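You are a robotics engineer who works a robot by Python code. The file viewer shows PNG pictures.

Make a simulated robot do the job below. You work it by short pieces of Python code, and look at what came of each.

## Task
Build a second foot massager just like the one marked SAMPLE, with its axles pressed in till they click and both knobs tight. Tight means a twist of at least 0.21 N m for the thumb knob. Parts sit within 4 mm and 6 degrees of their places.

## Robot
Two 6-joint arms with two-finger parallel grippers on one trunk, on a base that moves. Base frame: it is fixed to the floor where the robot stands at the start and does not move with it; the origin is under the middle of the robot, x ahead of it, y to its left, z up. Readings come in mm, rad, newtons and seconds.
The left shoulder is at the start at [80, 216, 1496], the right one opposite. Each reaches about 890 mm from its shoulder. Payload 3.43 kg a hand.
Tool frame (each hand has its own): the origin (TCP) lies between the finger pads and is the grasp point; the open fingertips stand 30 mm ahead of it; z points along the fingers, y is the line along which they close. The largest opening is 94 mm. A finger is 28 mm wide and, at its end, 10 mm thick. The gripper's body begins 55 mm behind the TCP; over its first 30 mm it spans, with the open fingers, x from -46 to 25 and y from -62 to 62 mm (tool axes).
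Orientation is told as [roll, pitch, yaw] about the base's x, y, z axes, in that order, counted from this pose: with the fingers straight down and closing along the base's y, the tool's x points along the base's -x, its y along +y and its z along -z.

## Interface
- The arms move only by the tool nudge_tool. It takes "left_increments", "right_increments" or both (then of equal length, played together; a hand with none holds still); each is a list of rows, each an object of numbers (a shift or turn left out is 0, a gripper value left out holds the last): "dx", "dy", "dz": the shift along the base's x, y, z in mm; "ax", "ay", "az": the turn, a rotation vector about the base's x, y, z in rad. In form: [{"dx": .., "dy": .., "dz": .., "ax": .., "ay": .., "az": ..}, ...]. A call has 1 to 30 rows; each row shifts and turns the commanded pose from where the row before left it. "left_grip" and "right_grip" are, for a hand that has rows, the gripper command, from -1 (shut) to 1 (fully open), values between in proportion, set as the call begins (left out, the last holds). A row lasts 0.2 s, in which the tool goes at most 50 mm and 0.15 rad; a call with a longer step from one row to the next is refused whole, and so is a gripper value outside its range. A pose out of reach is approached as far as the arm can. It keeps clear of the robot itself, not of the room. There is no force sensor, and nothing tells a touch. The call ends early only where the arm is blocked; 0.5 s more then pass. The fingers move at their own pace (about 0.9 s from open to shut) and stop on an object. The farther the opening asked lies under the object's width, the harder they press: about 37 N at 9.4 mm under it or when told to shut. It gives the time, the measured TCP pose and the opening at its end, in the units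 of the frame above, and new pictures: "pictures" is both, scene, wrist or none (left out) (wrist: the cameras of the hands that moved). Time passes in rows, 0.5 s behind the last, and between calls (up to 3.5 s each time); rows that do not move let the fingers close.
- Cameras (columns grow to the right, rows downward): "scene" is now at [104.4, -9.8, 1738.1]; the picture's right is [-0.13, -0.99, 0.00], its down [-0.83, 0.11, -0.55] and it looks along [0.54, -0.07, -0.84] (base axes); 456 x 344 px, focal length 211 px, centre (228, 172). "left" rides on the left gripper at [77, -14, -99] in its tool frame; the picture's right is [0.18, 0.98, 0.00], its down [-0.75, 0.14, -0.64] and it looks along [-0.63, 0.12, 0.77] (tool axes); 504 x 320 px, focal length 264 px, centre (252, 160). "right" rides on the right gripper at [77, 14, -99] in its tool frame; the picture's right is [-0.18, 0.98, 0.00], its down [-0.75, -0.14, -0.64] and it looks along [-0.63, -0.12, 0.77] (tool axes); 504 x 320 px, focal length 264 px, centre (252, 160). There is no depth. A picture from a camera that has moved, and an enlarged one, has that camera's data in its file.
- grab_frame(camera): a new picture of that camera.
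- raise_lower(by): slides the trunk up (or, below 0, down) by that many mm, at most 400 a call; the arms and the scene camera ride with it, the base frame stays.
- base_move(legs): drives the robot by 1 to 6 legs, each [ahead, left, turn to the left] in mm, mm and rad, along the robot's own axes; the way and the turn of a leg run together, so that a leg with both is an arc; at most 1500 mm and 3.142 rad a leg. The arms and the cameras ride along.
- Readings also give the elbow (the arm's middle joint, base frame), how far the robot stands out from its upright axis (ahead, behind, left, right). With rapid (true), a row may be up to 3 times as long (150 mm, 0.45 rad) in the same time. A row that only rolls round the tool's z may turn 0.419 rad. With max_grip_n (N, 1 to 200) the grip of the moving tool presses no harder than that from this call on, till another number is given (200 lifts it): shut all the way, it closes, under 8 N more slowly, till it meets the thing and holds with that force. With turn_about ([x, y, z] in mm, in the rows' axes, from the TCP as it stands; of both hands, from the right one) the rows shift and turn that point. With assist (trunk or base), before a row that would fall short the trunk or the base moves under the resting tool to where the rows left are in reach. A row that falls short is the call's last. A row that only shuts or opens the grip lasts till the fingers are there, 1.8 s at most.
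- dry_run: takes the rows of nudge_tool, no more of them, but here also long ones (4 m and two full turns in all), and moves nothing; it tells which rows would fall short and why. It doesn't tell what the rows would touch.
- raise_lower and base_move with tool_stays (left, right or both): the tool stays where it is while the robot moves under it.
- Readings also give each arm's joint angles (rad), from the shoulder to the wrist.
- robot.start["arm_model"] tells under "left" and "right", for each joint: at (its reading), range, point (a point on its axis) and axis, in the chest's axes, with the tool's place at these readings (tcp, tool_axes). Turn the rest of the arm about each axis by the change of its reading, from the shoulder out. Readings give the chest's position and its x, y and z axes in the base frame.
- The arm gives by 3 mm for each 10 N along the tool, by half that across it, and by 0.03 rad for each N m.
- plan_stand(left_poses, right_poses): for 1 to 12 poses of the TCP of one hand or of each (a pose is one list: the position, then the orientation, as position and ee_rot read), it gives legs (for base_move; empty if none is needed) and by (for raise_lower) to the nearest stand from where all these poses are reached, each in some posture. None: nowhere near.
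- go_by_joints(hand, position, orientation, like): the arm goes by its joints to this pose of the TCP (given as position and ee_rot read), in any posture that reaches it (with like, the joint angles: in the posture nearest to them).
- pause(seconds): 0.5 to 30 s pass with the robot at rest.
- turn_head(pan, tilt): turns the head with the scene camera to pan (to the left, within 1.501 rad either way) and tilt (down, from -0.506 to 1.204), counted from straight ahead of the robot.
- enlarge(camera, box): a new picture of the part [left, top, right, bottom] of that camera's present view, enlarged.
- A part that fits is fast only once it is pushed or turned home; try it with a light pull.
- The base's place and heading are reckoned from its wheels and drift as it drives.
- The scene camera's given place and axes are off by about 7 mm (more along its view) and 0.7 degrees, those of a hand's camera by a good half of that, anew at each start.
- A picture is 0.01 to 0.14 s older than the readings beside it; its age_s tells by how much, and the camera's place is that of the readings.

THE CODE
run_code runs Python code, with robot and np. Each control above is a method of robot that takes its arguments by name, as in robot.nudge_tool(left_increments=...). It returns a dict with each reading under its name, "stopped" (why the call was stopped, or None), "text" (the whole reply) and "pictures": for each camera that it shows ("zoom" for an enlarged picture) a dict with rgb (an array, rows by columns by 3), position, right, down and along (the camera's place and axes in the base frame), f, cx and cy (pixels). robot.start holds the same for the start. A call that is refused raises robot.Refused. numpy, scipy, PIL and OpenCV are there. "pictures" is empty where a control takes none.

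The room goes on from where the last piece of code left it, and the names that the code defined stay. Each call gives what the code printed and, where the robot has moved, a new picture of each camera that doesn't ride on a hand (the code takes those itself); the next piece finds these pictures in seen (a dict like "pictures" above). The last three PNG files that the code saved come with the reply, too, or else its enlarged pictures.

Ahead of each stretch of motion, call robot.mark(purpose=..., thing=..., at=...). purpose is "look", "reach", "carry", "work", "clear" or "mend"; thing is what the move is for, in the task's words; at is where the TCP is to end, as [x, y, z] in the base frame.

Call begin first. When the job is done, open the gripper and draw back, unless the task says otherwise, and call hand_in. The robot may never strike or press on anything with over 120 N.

Request:
begin()

```text
The code runs in /workdir/runs/start0.
t: 0.0
left_position: [486.3, 147.1, 1029.9]
left_ee_rot: [0.001, -0.001, 0.001]
left_gripper_width: 94.2
left_joint angles: [-0.166, 0.19, 0.0, 1.778, 0.0, -1.969, 0.166]
left_elbow: [184.1, 199.1, 1151.2]
right_position: [407.5, -216.3, 1028.7]
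right_ee_rot: [0.0, -0.003, 0.001]
right_gripper_width: 94.0
right_joint angles: [0.0, -0.037, 0.0, 2.051, 0.0, -2.011, 0.0]
right_elbow: [102.3, -215.3, 1132.4]
trunk travel left (down, up): [-827.0, 13.0]
robot x, y, heading: [-0.3, -3.8, -0.0]
stands out: [533.0, 332.0, 304.0, 305.0]
chest position: [1.5, -0.7, 1496.2]
chest axes: [[1.0, 0.0, -0.0002], [0.0, 1.0, 0.0], [0.0002, 0.0, 1.0]]
head pan, tilt: [-0.131, 0.991]
at 0 s; pictures: scene
```

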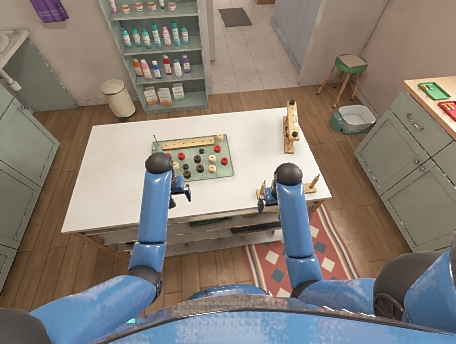

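```python
print(robot.start.keys())
print(robot.start['arm_model'])
from PIL import Image
def save(p,name,scale=1):
    im=Image.fromarray(p['rgb'])
    if scale!=1: im=im.resize((int(im.width*scale),int(im.height*scale)),Image.LANCZOS)
    im.save(name)
r=robot.enlarge(camera='scene',box=[140,120,250,200]); z1=r['pictures']['zoom']; print(r['text']); print({k:v for k,v in z1.items() if k!='rgb'}, z1['rgb'].shape)
save(z1,'z1.png')
r=robot.enlarge(camera='scene',box=[240,90,340,170]); z2=r['pictures']['zoom'];save(z2,'z2.png')
r=robot.enlarge(camera='scene',box=[240,150,340,230]); z3=r['pictures']['zoom'];save(z3,'z3.png')
```

```text
dict_keys(['stopped', 'text', 't', 'left_position', 'left_ee_rot', 'left_gripper_width', 'left_joint angles', 'left_elbow', 'right_position', 'right_ee_rot', 'right_gripper_width', 'right_joint angles', 'right_elbow', 'trunk travel left (down, up)', 'robot x, y, heading', 'stands out', 'chest position', 'chest axes', 'head pan, tilt', 'pictures', 'arm_model'])
{'left': {'at': [-0.16546, 0.19059, 0.0, 1.77779, 0.0, -1.96838, 0.16546], 'range': [[-1.8675, 1.8675], [-1.15192, 2.16421], [0.0, 0.0], [0.03491, 2.56563], [-2.86234, 2.86234], [-2.00713, 2.00713], [-3.00197, 3.00197]], 'point': [[79.7, 215.7, 102.1], [79.7, 215.6, 0.2], [100.1, 212.3, -106.5], [183.3, 198.4, -348.6], [289.9, 180.6, -343.4], [486.2, 147.8, -259.7], [486.3, 147.8, -329.7]], 'axis': [[-0.0002, 0.0, 1.0], [-0.1647, -0.9864, 0.0], [0.0, 0.0, 0.0], [-0.1647, -0.9864, 0.0], [-0.9093, 0.1518, -0.3874], [-0.1646, -0.9864, -0.0001], [-0.0003, 0.0, 1.0]], 'slides': [False, False, False, False, False, False, False], 'tcp': [486.3, 147.8, -464.7], 'tool_axes': [[-1.0, 0.0, -0.0003], [0.0, 1.0, 0.0], [0.0003, 0.0, -1.0]]}, 'right': {'at': [0.0, -0.037, 0.0, 2.05024, 0.0, -2.0101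, 0.0], 'range': [[-1.8675, 1.8675], [-1.15192, 2.16421], [0.0, 0.0], [0.03491, 2.56563], [-2.86234, 2.86234], [-2.00713, 2.00713], [-3.00197, 3.00197]], 'point': [[79.7, -215.6, 102.1], [79.7, -215.6, 0.2], [75.7, -215.6, -108.4], [103.4, -215.6, -363.3], [211.0, -215.6, -353.3], [406.2, -215.6, -260.8], [406.4, -215.6, -330.8]], 'axis': [[0.0002, 0.0, -1.0], [-0.0001, -1.0, 0.0], [0.0, 0.0, 0.0], [-0.0001, -1.0, 0.0], [0.9037, -0.0001, 0.4283], [-0.0001, -1.0, 0.0001], [0.0033, -0.0001, -1.0]], 'slides': [False, False, False, False, False, False, False], 'tcp': [406.9, -215.7, -465.8], 'tool_axes': [[-1.0, 0.0001, -0.0033], [0.0001, 1.0, -0.0001], [0.0033, -0.0001, -1.0]]}}
4.15 times; it has an f, cx and cy of its own
{'position': array([ 104.4,   -9.8, 1738.1]), 'right': array([-0.1307, -0.9914,  0.    ]), 'down': array([-0.8295,  0.1094, -0.5477]), 'along': array([ 0.543 , -0.0716, -0.8367]), 'f': 874.3, 'cx': 364.8, 'cy': 221.7, 'age_s': 0.096} (344, 456, 3)
at 0 s; pictures: z1.png, z2.png, z3.png
```

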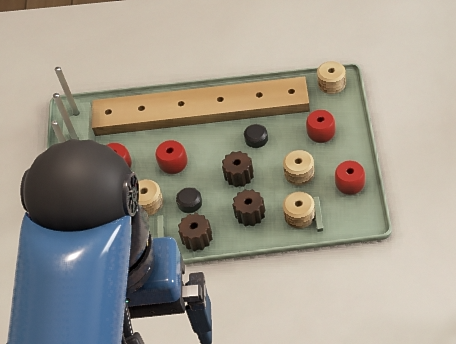

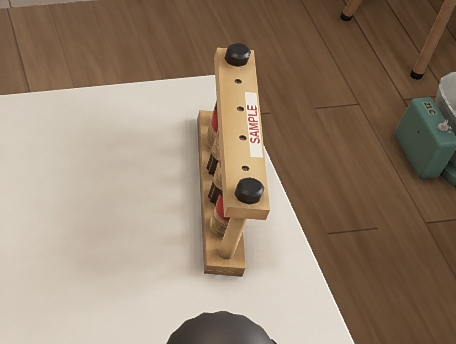

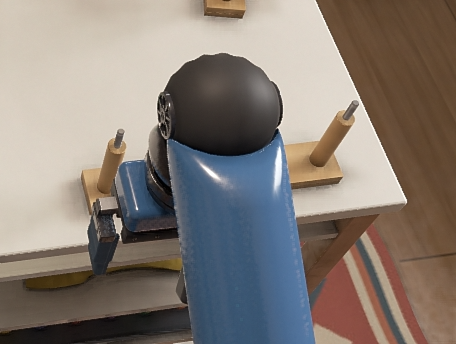

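```python
rl=robot.grab_frame(camera='left'); rr=robot.grab_frame(camera='right')
pl=rl['pictures']['left']; pr=rr['pictures']['right']
save(pl,'l.png',2); save(pr,'r.png',2)
for p in (pl,pr): print({k:v for k,v in p.items() if k!='rgb'})
save(robot.start['pictures']['scene'],'s.png',3)
```

```text
{'position': array([ 409.3,  132.7, 1130.3]), 'right': array([-0.1843,  0.9829,  0.0018]), 'down': array([0.7543, 0.1404, 0.6414]), 'along': array([ 0.6302,  0.1196, -0.7672]), 'f': 264.1, 'cx': 252.0, 'cy': 160.0, 'age_s': 0.094}
{'position': array([ 329.2, -200.1, 1128.6]), 'right': array([1.847e-01, 9.828e-01, 5.000e-04]), 'down': array([ 0.7512, -0.1415,  0.6447]), 'along': array([ 0.6337, -0.1187, -0.7644]), 'f': 264.1, 'cx': 252.0, 'cy': 160.0, 'age_s': 0.088}
at 0 s; pictures: l.png, r.png, s.png
```

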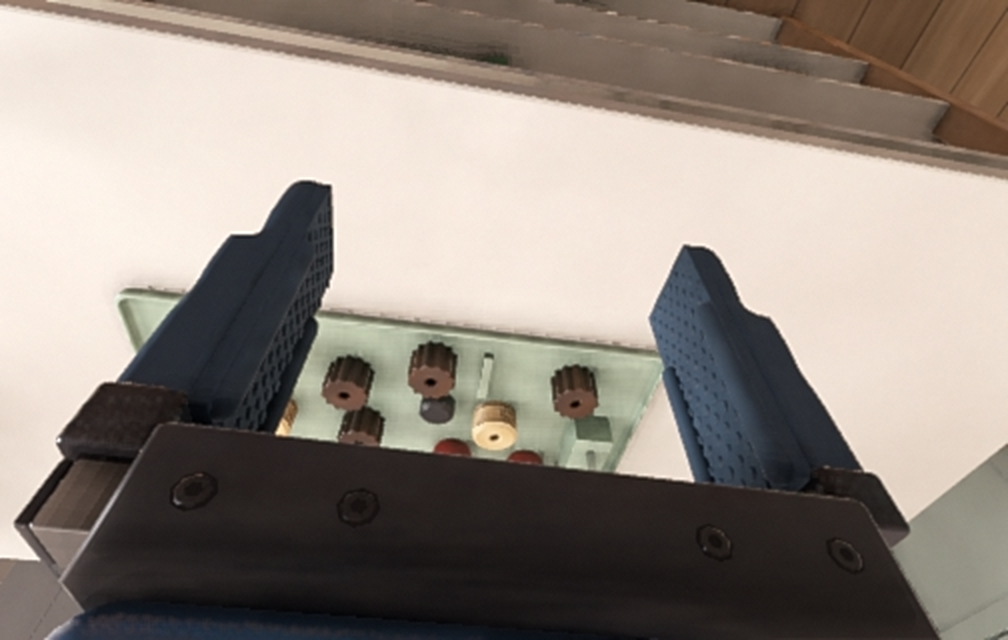

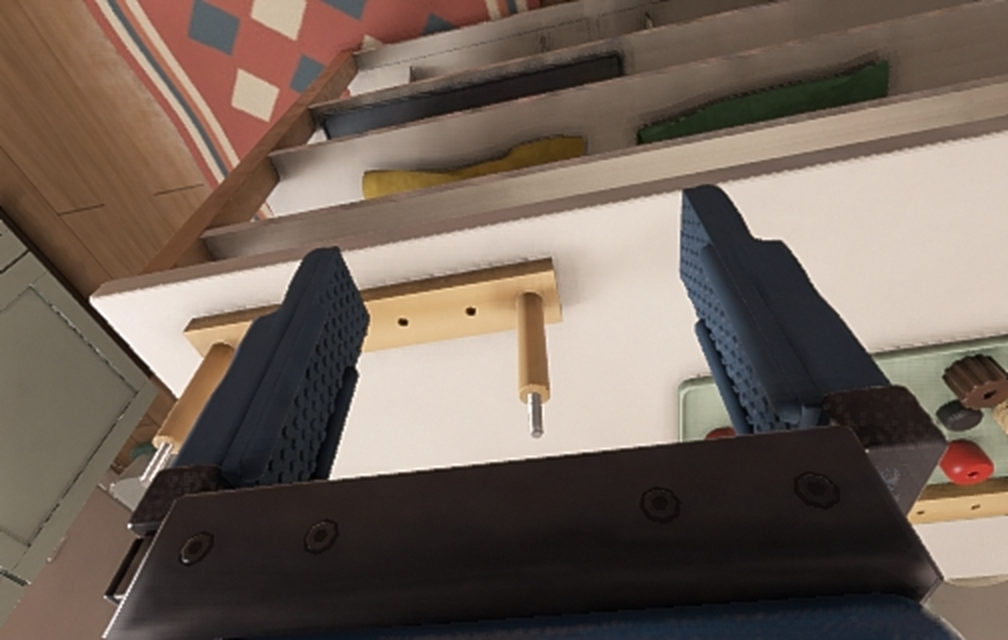

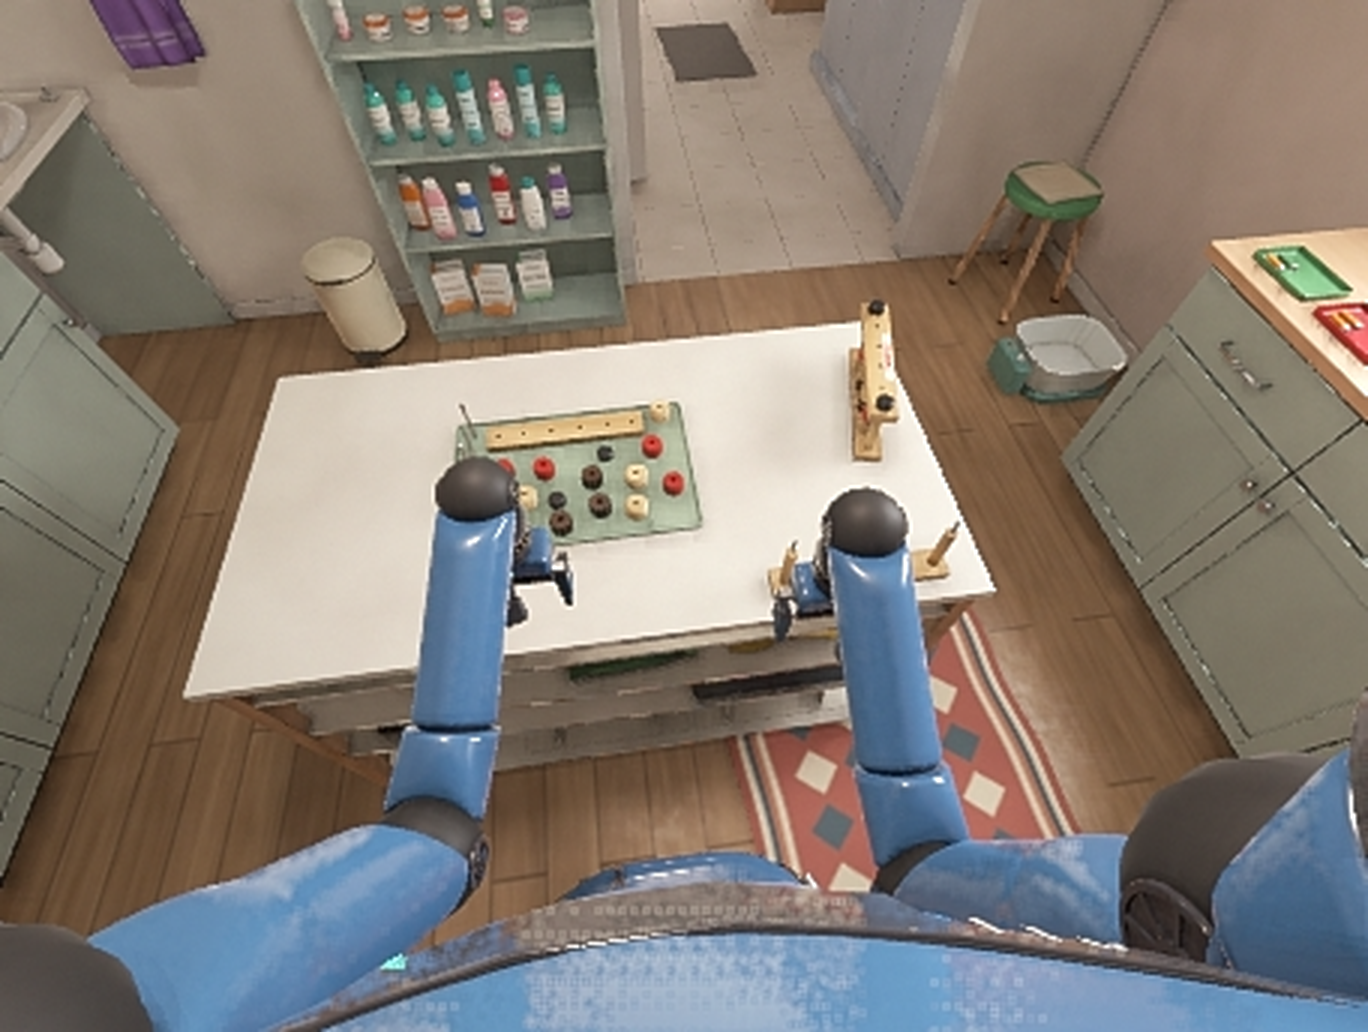

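```python
def ray(p,u,v):
    d=np.array(p['along'])+np.array(p['right'])*(u-p['cx'])/p['f']+np.array(p['down'])*(v-p['cy'])/p['f']
    return np.array(p['position'],float),d/np.linalg.norm(d)
def tri(*obs):
    A=np.zeros((3,3));b=np.zeros(3);R=[]
    for p,u,v in obs:
        o,d=ray(p,u,v);M=np.eye(3)-np.outer(d,d);A+=M;b+=M@o;R.append((o,M))
    x=np.linalg.solve(A,b)
    return np.round(x,1),[round(float(np.linalg.norm(M@(x-o))),1) for o,M in R]
def onz(p,u,v,z):
    o,d=ray(p,u,v);return np.round(o+d*(z-o[2])/d[2],1)
def proj(p,X):
    d=np.array(X,float)-p['position'];a=d@p['along']
    return np.array([p['cx']+p['f']*(d@p['right'])/a,p['cy']+p['f']*(d@p['down'])/a])
s0=robot.start['pictures']['scene']
print('stud L',tri((z3,121,131),(pr,268,217)))
print('stud R',tri((z3,355,103),(pr,143/2,481/2)))
print('table corner',tri((z3,407,203),(pr,90/2,297/2)))
print('brown1',tri((z1,195,227),(pl,430/2,382/2)))
print('brown2',tri((z1,248,203),(pl,345/2,395/2)))
print('tray corner',tri((z1,391,237),(pl,118/2,294/2),(pr,682/2,381/2)))
print('brown1',tri((z1,248,203),(pl,345/2,395/2),(pr,990/2,395/2)))
for b,n in (([272,95,312,160],'z2.png'),([145,128,195,165],'z4.png'),([190,128,240,165],'z5.png')):
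    r=robot.enlarge(camera='scene',box=b); save(r['pictures']['zoom'],n,2)
```

```text
stud L (array([ 542.1, -225.5,  964.6]), [1.9, 1.9])
stud R (array([ 563.6, -478.2,  942.2]), [8.5, 8.5])
table corner (array([ 517.6, -586.6,  781.9]), [10.5, 10.5])
brown1 (array([701.9, 125.4, 853.5]), [7.6, 7.6])
brown2 (array([738.9,  60.4, 842.1]), [8.4, 8.4])
tray corner (array([ 689.7, -112. ,  810.2]), [11.3, 9.7, 2.4])
brown1 (array([679.5,  69.5, 892.6]), [24.5, 10.6, 22.6])
at 0 s; pictures: z2.png, z4.png, z5.png
```

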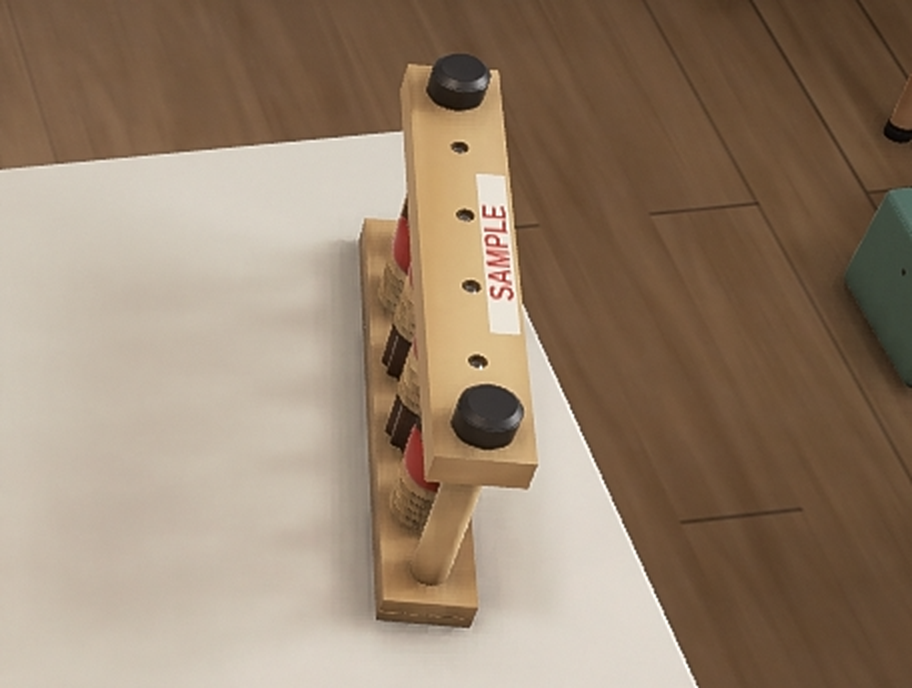

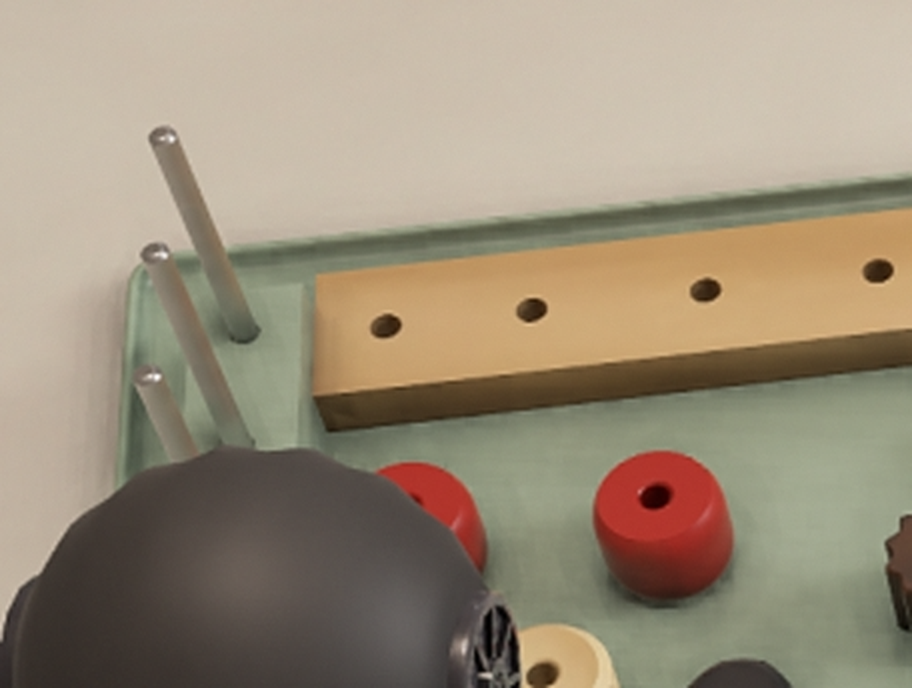

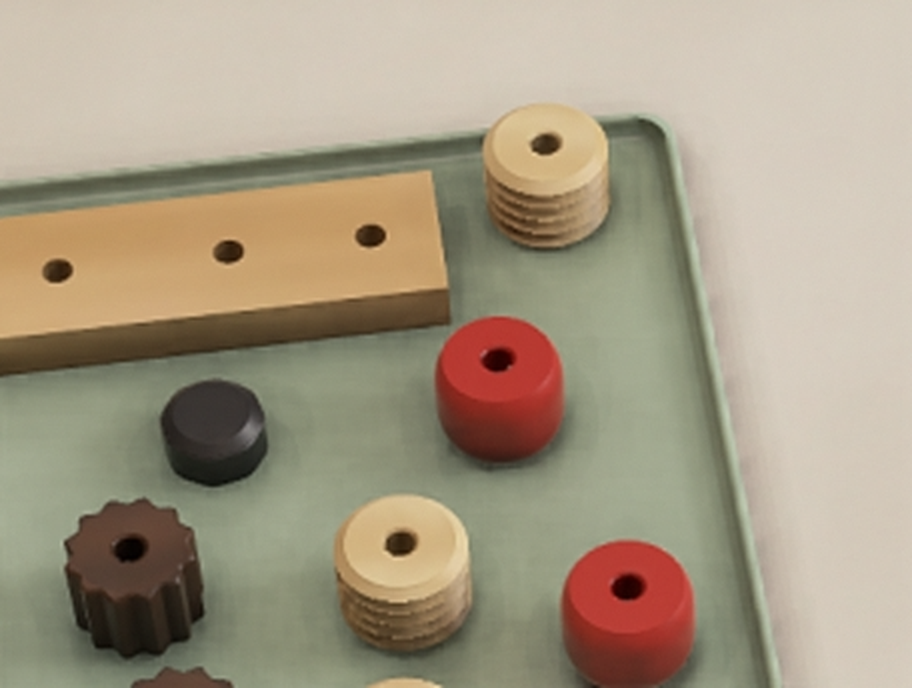

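```python
zt=815
for n,(u,v) in dict(tFL=(186/3,696/3),tFR=(995/3,592/3),tBL=(279/3,378/3),tBR=(862/3,322/3)).items(): print(n,onz(s0,u,v,zt))
print('tray',[onz(z1,u,v,zt+10) for u,v in [(391,237),(358,65),(50,96)]])
print('bar',[onz(z1,u,v,zt+22) for u,v in [(108,112),(141,108),(181,103),(220,99),(259,95),(291,91)]])
print('rollers',[onz(z1,u,v,zt+35) for u,v in [(331,71),(321,119),(350,171),(299,160),(298,204),(237,163),(248,202),(195,226),(170,151),(147,190),(115,152)]])
print('knobs',[onz(z1,u,v,zt+20) for u,v in [(256,132),(189,197)]])
print('axles',[onz(z1,u,v,zt+130) for u,v in [(58,69),(56,96),(55,123)]])
print('base',[onz(z3,u,v,zt+20) for u,v in [(82,171),(105,190),(318,162),(343,178),(88,212)]])
print('studs',[onz(z3,u,v,zt+150) for u,v in [(121,131),(355,103)]])
print('sample',[onz(z2,u,v,zt+165) for u,v in [(238,51),(250,187)]],[onz(z2,u,v,zt) for u,v in [(205,273),(243,277)]])
for n,pts in dict(pl=[(118,294),(665,352),(430,382),(575,403)],).items(): print([onz(pl,u/2,v/2,zt+10) for u,v in pts])
print([onz(pr,u/2,v/2,zt+20) for u,v in [(403,321),(471,311),(531,300),(222,350)]])
print(robot.plan_stand(right_poses=[[545,-225,1000,0,0,0],[555,-478,1000,0,0,0],[545,-350,870,0,0,0],[900,60,850,0,0,0],[900,230,950,0,0,0],[720,200,850,0,0,0]])['text'])
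```

```text
tFL [485.6 678.3 815. ]
tFR [ 492.2 -568.   815. ]
tBL [1143.8  684.1  815. ]
tBR [1154.2 -539.9  815. ]
tray [array([ 670.4, -117. ,  825. ]), array([ 960.8, -113. ,  825. ]), array([958.9, 315. , 825. ])]
bar [array([908.7, 231.8, 837. ]), array([910. , 187.9, 837. ]), array([911.8, 134.4, 837. ]), array([912.1,  81.8, 837. ]), array([912.3,  28.9, 837. ]), array([913.8, -14.9, 837. ])]
rollers [array([931.2, -72.2, 850. ]), array([848.3, -49.8, 850. ]), array([759. , -77.3, 850. ]), array([784.8, -15. , 850. ]), array([717.3,  -7.7, 850. ]), array([790.3,  63.4, 850. ]), array([728.3,  53.1, 850. ]), array([701.4, 118.7, 850. ]), array([820.8, 147.6, 850. ]), array([762.9, 176.6, 850. ]), array([828.4, 217.5, 850. ])]
knobs [array([850. ,  37.1, 835. ]), array([756.2, 127.3, 835. ])]
axles [array([889.7, 265.5, 945. ]), array([845.7, 265.2, 945. ]), array([803.4, 263.8, 945. ])]
base [array([ 570.6, -208.5,  835. ]), array([ 543.7, -229. ,  835. ]), array([ 547. , -476.4,  835. ]), array([ 523.6, -497.1,  835. ]), array([ 519.7, -204.7,  835. ])]
studs [array([ 542.6, -227.4,  965. ]), array([ 543.9, -469.8,  965. ])]
sample [array([1006.6, -485.1,  980. ]), array([ 776.2, -428.7,  980. ])] [array([ 784.1, -416.6,  815. ]), array([ 771.4, -463.2,  815. ])]
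[array([687. , -98.4, 825. ]), array([669.3, 312.1, 825. ]), array([737.7, 132. , 825. ]), array([741.1, 258.2, 825. ])]
[array([ 559.9, -318.1,  835. ]), array([ 559.9, -267.4,  835. ]), array([ 558. , -223.6,  835. ]), array([ 562.2, -462.8,  835. ])]
legs: None
by: None
at 0 s; pictures: scene
```

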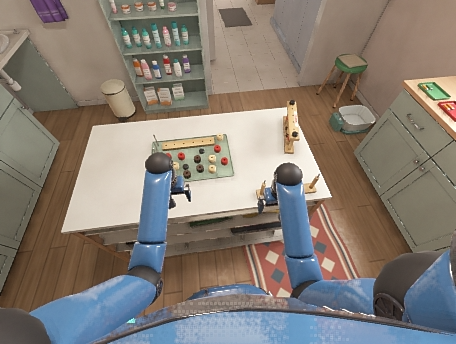

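```python
r=robot.enlarge(camera='scene',box=[160,240,300,320]); zb=r['pictures']['zoom']; save(zb,'zb.png',2)
for z in (200,300,400,900): print(z,[onz(s0,u/3,v/3,z) for u,v in [(570,895),(620,865),(700,853),(770,860),(805,882)]])
for hand in ('left','right'):
  for nm,poses in dict(far=[[890,265,950,0,0,0],[931,-72,840,0,0,0]],one=[[931,-72,840,0,0,0]],both=[[850,37,840,0,0,0],[550,-227,1000,0,0,0]],both2=[[756,127,840,0,0,0],[550,-473,1000,0,0,0]],ax=[[890,265,950,0,0,0],[550,-429,980,0,0,0]]).items():
    r=robot.plan_stand(**{hand+'_poses':poses}); print(hand,nm,r['text'].replace('\n',' '))
```

```text
200 [array([196.4, 218.1, 200. ]), array([237.7, 110.4, 200. ]), array([237.8, -62.1, 200. ]), array([ 205. , -208.9,  200. ]), array([ 155.3, -273.7,  200. ])]
300 [array([190.4, 203.3, 300. ]), array([229. , 102.6, 300. ]), array([229.1, -58.7, 300. ]), array([ 198.5, -196. ,  300. ]), array([ 152. , -256.5,  300. ])]
400 [array([184.4, 188.4, 400. ]), array([220.3,  94.8, 400. ]), array([220.5, -55.3, 400. ]), array([ 192., -183.,  400.]), array([ 148.7, -239.4,  400. ])]
900 [array([154.5, 114.4, 900. ]), array([177. ,  55.7, 900. ]), array([177.1, -38.3, 900. ]), array([ 159.2, -118.3,  900. ]), array([ 132.1, -153.6,  900. ])]
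left far legs: [[225.0, -225.0, 0.0], [0.0, 0.0, -0.524]] by: -200.0
left one legs: [[225.0, -150.0, 0.0], [0.0, 0.0, -0.524]] by: -200.0
left both legs: [[225.0, -75.0, 0.0], [0.0, 0.0, -0.524]] by: 0.0
left both2 legs: [[150.0, -150.0, 0.0], [0.0, 0.0, -0.524]] by: -100.0
left ax legs: [[150.0, 0.0, 0.0], [0.0, 0.0, -1.047]] by: -100.0
right far legs: [[225.0, 75.0, 0.0], [0.0, 0.0, 0.524]] by: -200.0
right one legs: [[225.0, 75.0, 0.0], [0.0, 0.0, 0.524]] by: -200.0
right both legs: [[225.0, 150.0, 0.0], [0.0, 0.0, 0.524]] by: 0.0
right both2 legs: [[225.0, 225.0, 0.0], [0.0, 0.0, 0.262]] by: -100.0
right ax legs: [[225.0, 225.0, 0.0], [0.0, 0.0, 0.524]] by: -100.0
at 0 s; pictures: scene, zb.png
```

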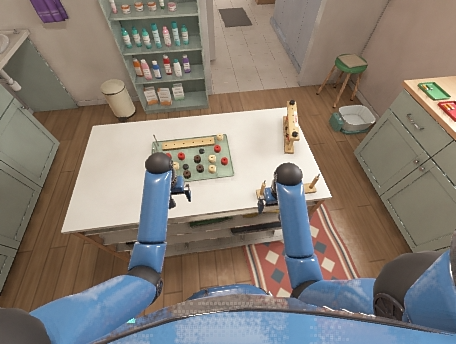

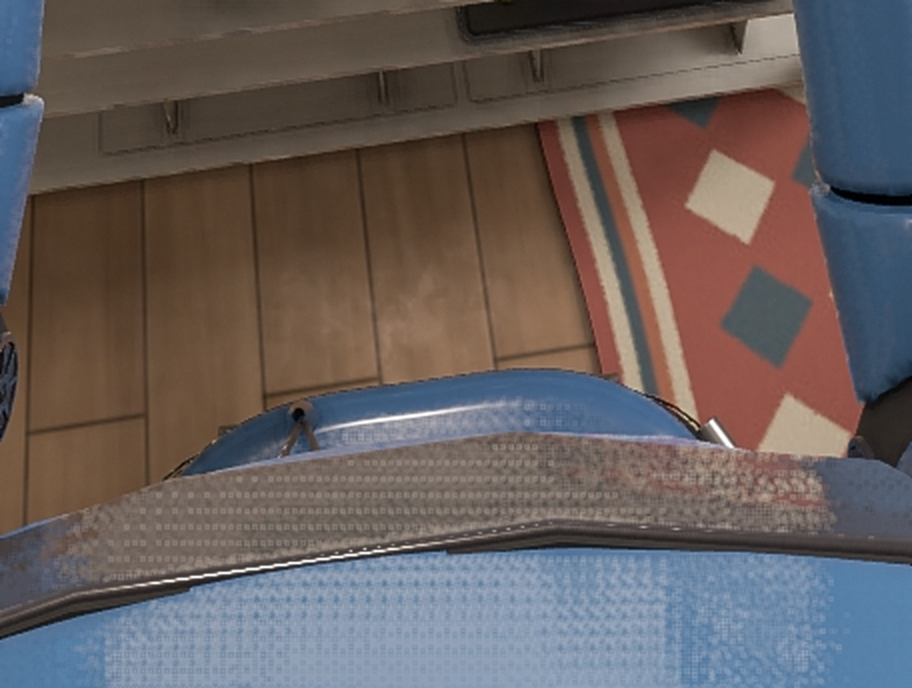

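```python
from scipy.spatial.transform import Rotation as Rot
from scipy.optimize import least_squares
AM=robot.start['arm_model']
R0=np.diag([-1.,1,-1])
def Rtool(rpy): return Rot.from_euler('xyz',rpy).as_matrix()@R0
def rpy_of(R): return Rot.from_matrix(R@R0).as_euler('xyz')
def rotm(ax,a):
    ax=np.array(ax,float);n=np.linalg.norm(ax)
    if n<1e-6: return np.eye(3)
    return Rot.from_rotvec(ax/n*a).as_matrix()
def fk(hand,q):
    m=AM[hand];R=np.eye(3);t=np.zeros(3);pts=[]
    for i in range(7):
        p=np.array(m['point'][i]);pts.append(R@p+t)
        Ri=rotm(m['axis'][i],q[i]-m['at'][i]);t=t+R@(p-Ri@p);R=R@Ri
    return R@np.array(m['tcp'])+t,R@np.array(m['tool_axes']).T,pts
idx=[0,1,3,4,5,6]
def ik(hand,P,R,stand,q0=None):
    x,y,h,zs=stand;Rb=rotm([0,0,1],h)
    Pc=Rb.T@(np.array(P,float)-[x,y,zs]);Rc=Rb.T@R
    m=AM[hand];rg=np.array(m['range'])[idx]
    def f(v):
        q=np.zeros(7);q[idx]=v;p,Rr,_=fk(hand,q)
        return np.r_[p-Pc,200*Rot.from_matrix(Rr@Rc.T).as_rotvec()]
    if q0 is None:
        s=np.array(m['point'][0]);a=np.arctan2(Pc[1]-s[1],Pc[0]-s[0])*(1 if hand=='left' else -1)
        q0=[a,.4,0,1.3,0,-1.7,0]
    v0=np.clip(np.array(q0)[idx],rg[:,0]+1e-3,rg[:,1]-1e-3)
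    s=least_squares(f,v0,bounds=(rg[:,0],rg[:,1]),max_nfev=60)
    q=np.zeros(7);q[idx]=s.x;_,_,pts=fk(hand,q)
    return np.round(q,2),round(float(np.linalg.norm(s.fun)),1),np.round(Rb@pts[3]+[x,y,zs])
print('floor line',onz(zb,15,97,0),onz(zb,270,61,0),onz(zb,400,42,0))
# analytic: feasible shoulder heights for fingers-down poses
def zrange(r,zt):
    zw=zt+205;ok=[]
    for zs in range(1100,1510,5):
        d=np.hypot(r,zs-zw)
        if d>682 or d<200: continue
        aw=np.arccos((320**2+d*d-364**2)/(2*320*d));fa=-np.arctan2(zs-zw,r)+aw
        if fa<np.radians(18): ok.append(zs)
    return (min(ok),max(ok)) if ok else None
for sh in [(364,0),(364,50),(364,100),(380,100),(380,140),(400,100)]:
    print(sh,[(n,zrange(np.hypot(p[0]-sh[0],p[1]-sh[1]),p[2])) for n,p in dict(ax4=(890,265,940),ax4up=(890,265,990),L=(931,-72,845),bar=(912,108,845),h1=(550,-271,1005),h4=(550,-429,950),s1=(550,-227,1000),s2=(550,-473,975),b=(701,119,1005)).items()])
r=robot.enlarge(camera='scene',box=[277,112,303,150]); save(r['pictures']['zoom'],'z2.png',2)
```

```text
floor line [512.2 434.8   0. ] [ 515.  -184.2    0. ] [ 518.1 -513.8    0. ]
(364, 0) [('ax4', (1275, 1485)), ('ax4up', (1325, 1505)), ('L', (1200, 1420)), ('bar', (1215, 1440)), ('h1', (1475, 1505)), ('h4', (1385, 1505)), ('s1', (1470, 1505)), ('s2', (1385, 1505)), ('b', (1475, 1505))]
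(364, 50) [('ax4', (1300, 1505)), ('ax4up', (1350, 1505)), ('L', (1190, 1405)), ('bar', (1220, 1450)), ('h1', (1470, 1505)), ('h4', (1355, 1505)), ('s1', (1470, 1505)), ('s2', (1345, 1505)), ('b', (1475, 1505))]
(364, 100) [('ax4', (1315, 1505)), ('ax4up', (1365, 1505)), ('L', (1175, 1385)), ('bar', (1225, 1455)), ('h1', (1460, 1505)), ('h4', (1315, 1505)), ('s1', (1465, 1505)), ('s2', (1295, 1495)), ('b', (1475, 1505))]
(380, 100) [('ax4', (1330, 1505)), ('ax4up', (1380, 1505)), ('L', (1195, 1410)), ('bar', (1240, 1475)), ('h1', (1465, 1505)), ('h4', (1320, 1505)), ('s1', (1465, 1505)), ('s2', (1300, 1505)), ('b', (1475, 1505))]
(380, 140) [('ax4', (1340, 1505)), ('ax4up', (1390, 1505)), ('L', (1180, 1390)), ('bar', (1235, 1475)), ('h1', (1450, 1505)), ('h4', (1280, 1490)), ('s1', (1460, 1505)), ('s2', (1235, 1425)), ('b', (1475, 1505))]
(400, 100) [('ax4', (1345, 1505)), ('ax4up', (1395, 1505)), ('L', (1215, 1440)), ('bar', (1255, 1500)), ('h1', (1465, 1505)), ('h4', (1325, 1505)), ('s1', (1470, 1505)), ('s2', (1305, 1505)), ('b', (1480, 1505))]
at 0 s; pictures: z2.png
```

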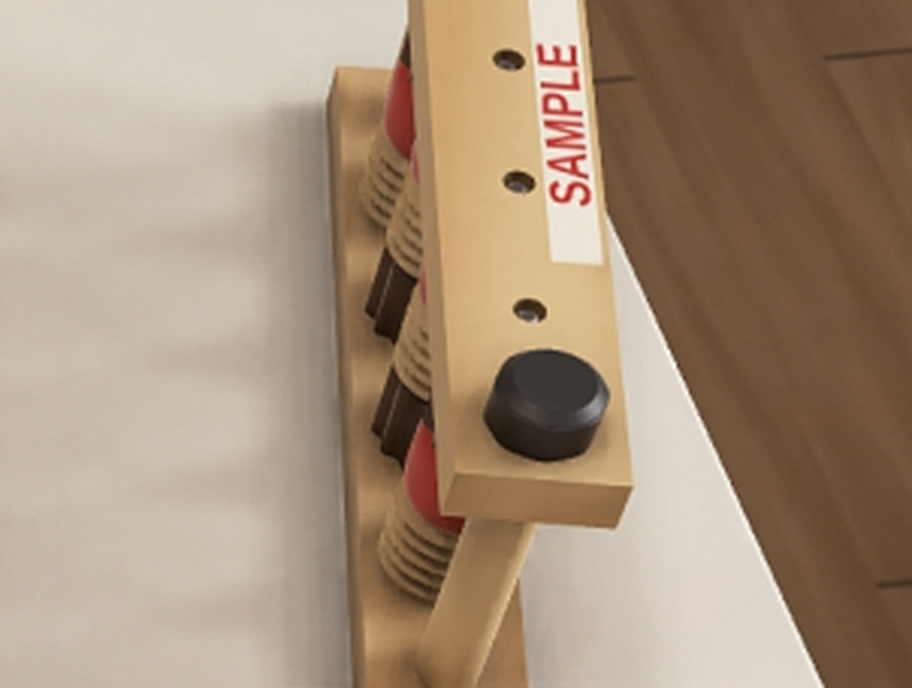

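```python
import cv2,pickle
from PIL import ImageDraw
SZ={'scene':(456,344),'left':(504,320),'right':(504,320)}
F0={'scene':None,'left':264.1,'right':264.1}; F0['scene']=s0['f']; print(s0['f'],s0['cx'],s0['cy'])
ST={'r':robot.start}
def mosaic(cam,box,S=4):
    W,H=SZ[cam];tw,th=W/S,H/S
    l,t,r_,b=box;l=max(0,l);t=max(0,t);r_=min(W,r_);b=min(H,b)
    ow,oh=int((r_-l)*S),int((b-t)*S)
    out=np.zeros((oh,ow,3),np.float32);wt=np.zeros((oh,ow),np.float32)
    nx=max(1,int(np.ceil((r_-l-3)/(tw-3))));ny=max(1,int(np.ceil((b-t-3)/(th-3))))
    f=F0[cam]*S;cx=(W/2-l)*S;cy=(H/2-t)*S
    for j in range(ny):
        for i in range(nx):
            x0=l+(r_-l-tw)*(i/(nx-1) if nx>1 else .5);y0=t+(b-t-th)*(j/(ny-1) if ny>1 else .5)
            x0=min(max(0,x0),W-tw);y0=min(max(0,y0),H-th)
            z=robot.enlarge(camera=cam,box=[int(round(x0)),int(round(y0)),int(round(x0+tw)),int(round(y0+th))])['pictures']['zoom']
            k=f/z['f']
            M=np.array([[k,0,cx-k*z['cx']+.5*k-.5],[0,k,cy-k*z['cy']+.5*k-.5]])
            im=z['rgb'].astype(np.float32);m=np.ones(im.shape[:2],np.float32)
            m[:2]=m[-2:]=1e-3;m[:,:2]=1e-3;m[:,-2:]=1e-3
            mm=cv2.warpAffine(m,M,(ow,oh),flags=cv2.INTER_NEAREST)
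            out+=cv2.warpAffine(im,M,(ow,oh),flags=cv2.INTER_LINEAR,borderMode=cv2.BORDER_REPLICATE)*mm[...,None];wt+=mm
    p={k:z[k] for k in ('position','right','down','along')}
    p.update(rgb=np.clip(out/np.maximum(wt,1e-6)[...,None],0,255).astype(np.uint8),f=f,cx=cx,cy=cy,cam=cam,st={k:v for k,v in ST['r'].items() if k not in('pictures','arm_model','text')})
    return p
PIC={}
PIC['s0_tray']=mosaic('scene',[140,120,345,215],6)
PIC['s0_samp']=mosaic('scene',[262,95,320,160],6)
PIC['l0']=mosaic('left',[50,135,350,240],4)
PIC['r0']=mosaic('right',[30,0,504,270],3)
save(PIC['s0_tray'],'a.png');save(PIC['l0'],'b.png');save(PIC['r0'],'c.png')
```

```text
210.9 228.0 172.0
at 0 s; pictures: a.png, b.png, c.png
```

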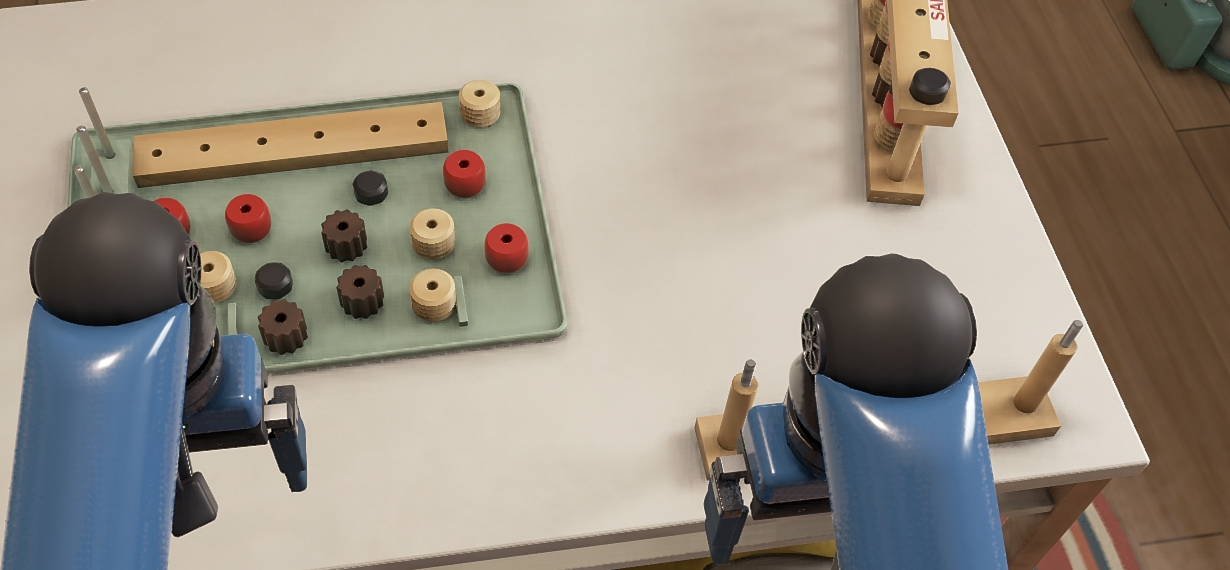

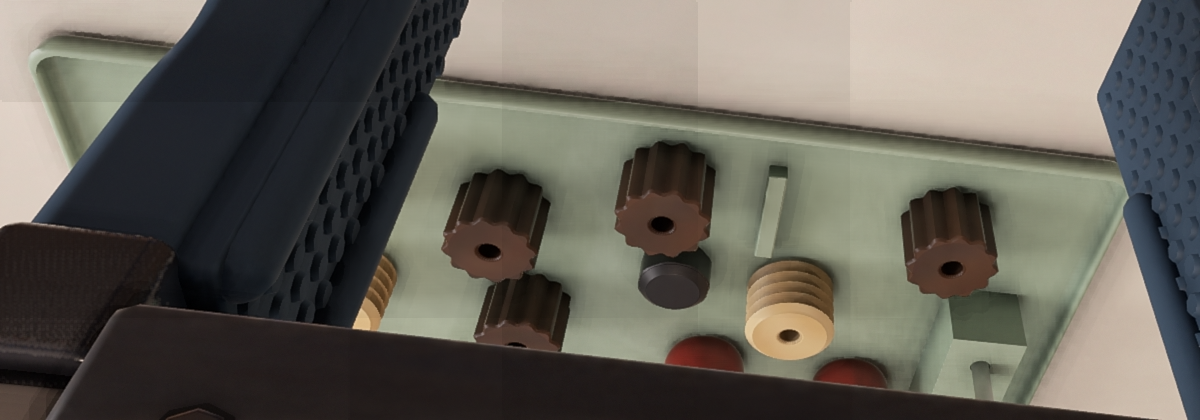

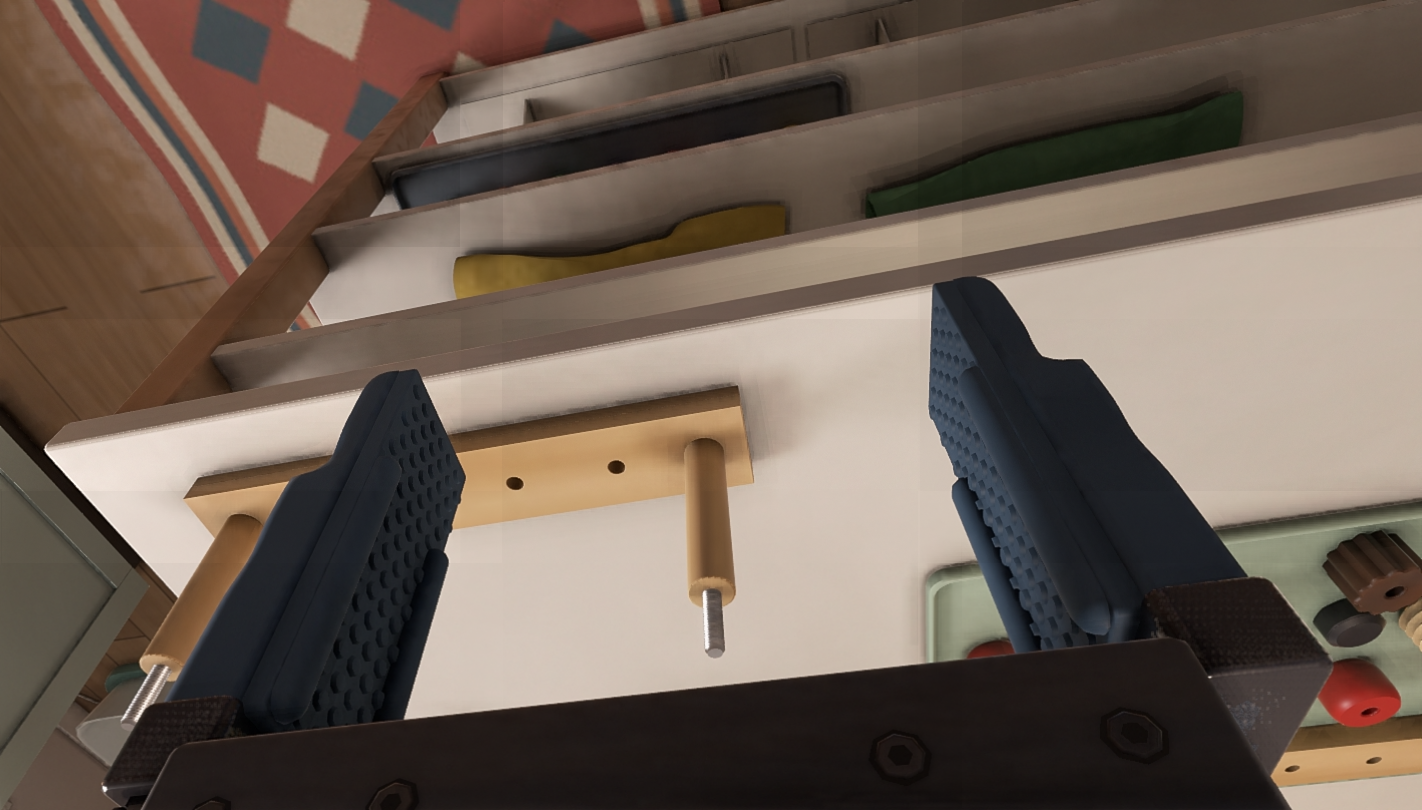

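```python
def upd(r):
    ST['r']=r
    if r.get('stopped'): print('STOPPED',r['stopped'])
    return r
robot.mark(purpose='reach',thing='axles on the tray',at=[697,-222,1030])
r=upd(robot.base_move(legs=[[222,-63,-0.5]])); print(r['text'])
robot.mark(purpose='look',thing='tray and frame',at=list(r['left_position']))
r=upd(robot.turn_head(pan=0.42,tilt=1.03)); print(r['text'])
save(r['pictures']['scene'],'s.png',3)
```

```text
t: 2.8
left_position: [692.9, -229.5, 1030.4]
left_ee_rot: [0.001, 0.0, -0.527]
left_gripper_width: 94.2
left_joint angles: [-0.166, 0.19, 0.0, 1.777, 0.0, -1.969, 0.166]
left_elbow: [457.0, -33.1, 1146.6]
right_position: [441.0, -503.8, 1030.7]
right_ee_rot: [0.001, -0.004, -0.529]
right_gripper_width: 94.0
right_joint angles: [0.0, -0.037, 0.0, 2.049, 0.0, -2.009, 0.0]
right_elbow: [178.4, -353.0, 1133.8]
trunk travel left (down, up): [-827.0, 13.0]
robot x, y, heading: [197.2, -112.9, -0.53]
stands out: [532.0, 409.0, 374.0, 375.0]
chest position: [196.6, -111.5, 1495.5]
chest axes: [[0.8636, -0.5041, 0.0009], [0.5041, 0.8636, -0.0007], [-0.0004, 0.0011, 1.0]]
head pan, tilt: [-0.131, 0.991]
t: 4.1
left_position: [692.0, -230.0, 1029.1]
left_ee_rot: [0.001, 0.0, -0.527]
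left_gripper_width: 94.2
left_joint angles: [-0.166, 0.19, 0.0, 1.777, 0.0, -1.969, 0.166]
left_elbow: [457.0, -33.1, 1146.6]
right_position: [441.1, -504.5, 1028.4]
right_ee_rot: [0.001, -0.004, -0.529]
right_gripper_width: 94.0
right_joint angles: [0.0, -0.037, 0.0, 2.049, 0.0, -2.009, 0.0]
right_elbow: [178.4, -353.0, 1133.8]
trunk travel left (down, up): [-827.0, 13.0]
robot x, y, heading: [197.3, -113.1, -0.53]
stands out: [533.0, 409.0, 374.0, 375.0]
chest position: [197.7, -113.2, 1495.6]
chest axes: [[0.8637, -0.5039, 0.0], [0.5039, 0.8637, -0.0001], [0.0001, 0.0001, 1.0]]
head pan, tilt: [0.419, 1.03]
at 4 s; pictures: scene, s.png
```

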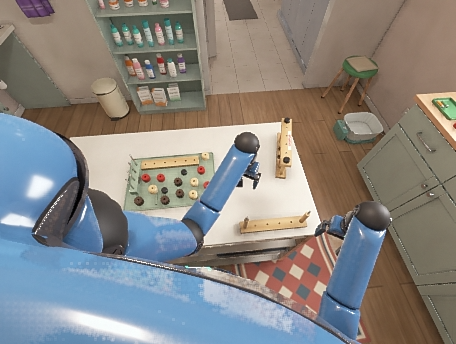

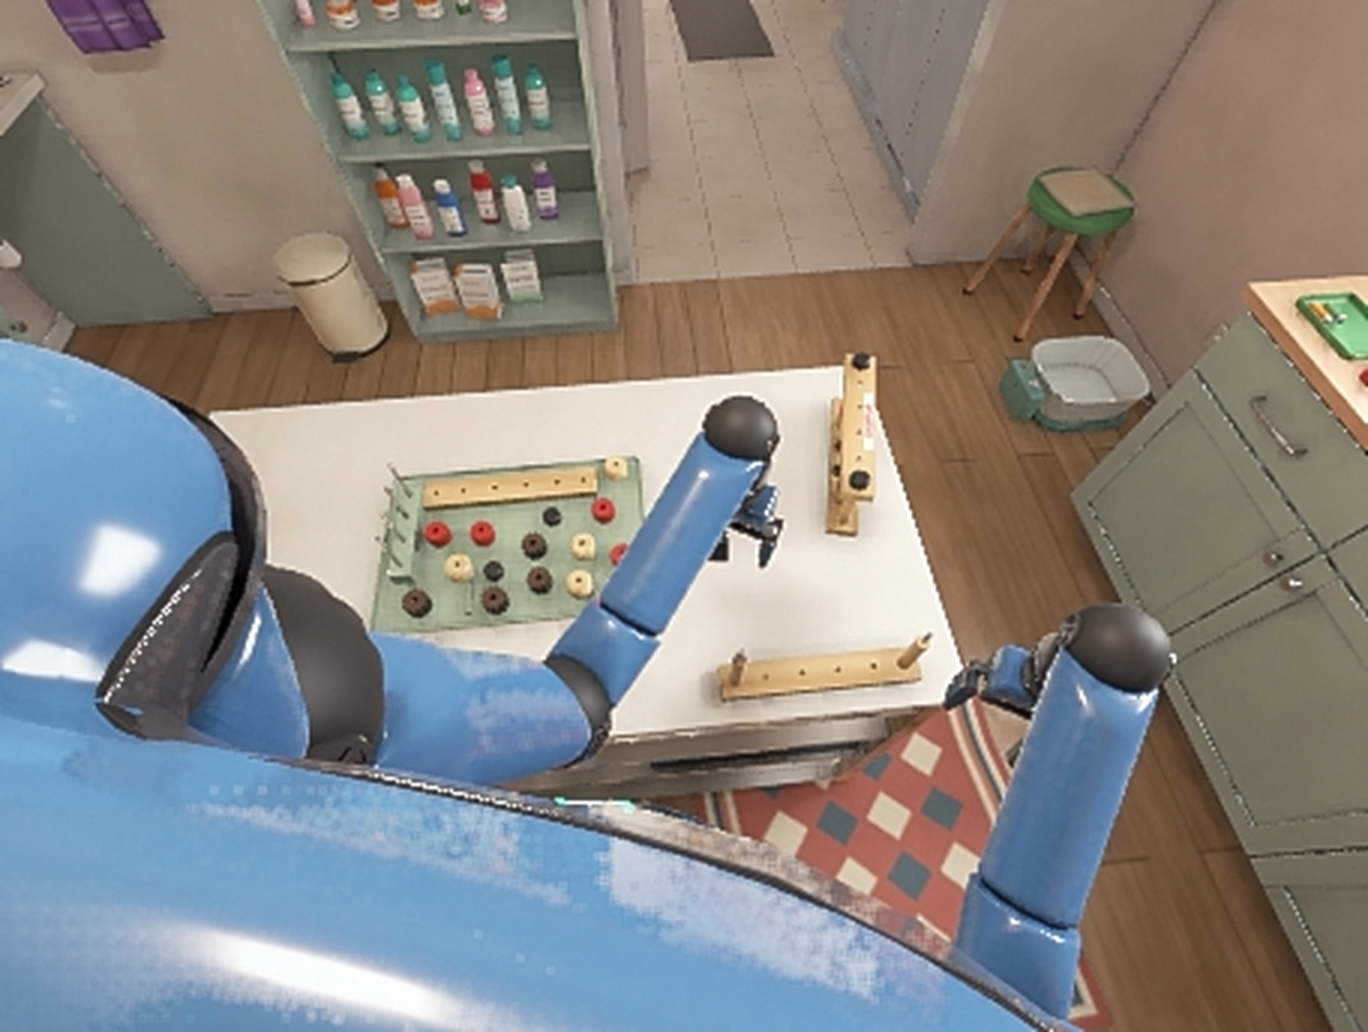

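```python
PIC['s1']=mosaic('scene',[118,112,325,240],6)
PIC['l1']=mosaic('left',[0,0,504,260],3)
PIC['r1']=mosaic('right',[0,0,504,260],3)
save(PIC['s1'],'a.png');save(PIC['l1'],'b.png');save(PIC['r1'],'c.png')
def camtool(p,hand):
    st=p['st'];R=Rtool(st[hand+'_ee_rot']);t=np.array(st[hand+'_position'])
    return np.round(R.T@(p['position']-t),2),np.round(R.T@p['along'],4),np.round(R.T@p['right'],4)
for k,h in (('l0','left'),('l1','left'),('r0','right'),('r1','right')): print(k,PIC[k]['position'],camtool(PIC[k],h))
print({k:v for k,v in PIC['s1'].items() if k not in('rgb','st')})
print(ST['r']['left_position'],ST['r']['left_ee_rot'],ST['r']['left_joint angles'])
print(robot.grab_frame(camera='left')['text'])
```

```text
l0 [ 409.3  132.7 1130.3] (array([  76.91,  -14.22, -100.49]), array([-0.6296,  0.1182,  0.7679]), array([ 0.1833,  0.9831, -0.001 ]))
l1 [ 619.  -204.7 1130.8] (array([  75.82,  -14.75, -101.71]), array([-0.6309,  0.1187,  0.7667]), array([ 1.842e-01,  9.829e-01, -6.000e-04]))
r0 [ 329.2 -200.1 1128.6] (array([  77.98,   16.28, -100.13]), array([-0.6313, -0.1193,  0.7663]), array([-1.857e-01,  9.826e-01,  1.000e-04]))
r1 [ 380.9 -452.9 1126.5] (array([ 77.62,  14.26, -98.4 ]), array([-0.6311, -0.1189,  0.7665]), array([-0.1838,  0.983 ,  0.0011]))
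{'position': array([ 295.8, -136.2, 1735.3]), 'right': array([-1.093e-01, -9.940e-01,  1.000e-04]), 'down': array([-0.8521,  0.0937, -0.515 ]), 'along': array([ 0.5119, -0.0563, -0.8572]), 'f': 1265.4, 'cx': 660.0, 'cy': 360.0, 'cam': 'scene'}
[692.0, -230.0, 1029.1] [0.001, 0.0, -0.527] [-0.166, 0.19, 0.0, 1.777, 0.0, -1.969, 0.166]
taken
at 4 s; pictures: a.png, b.png, c.png
```

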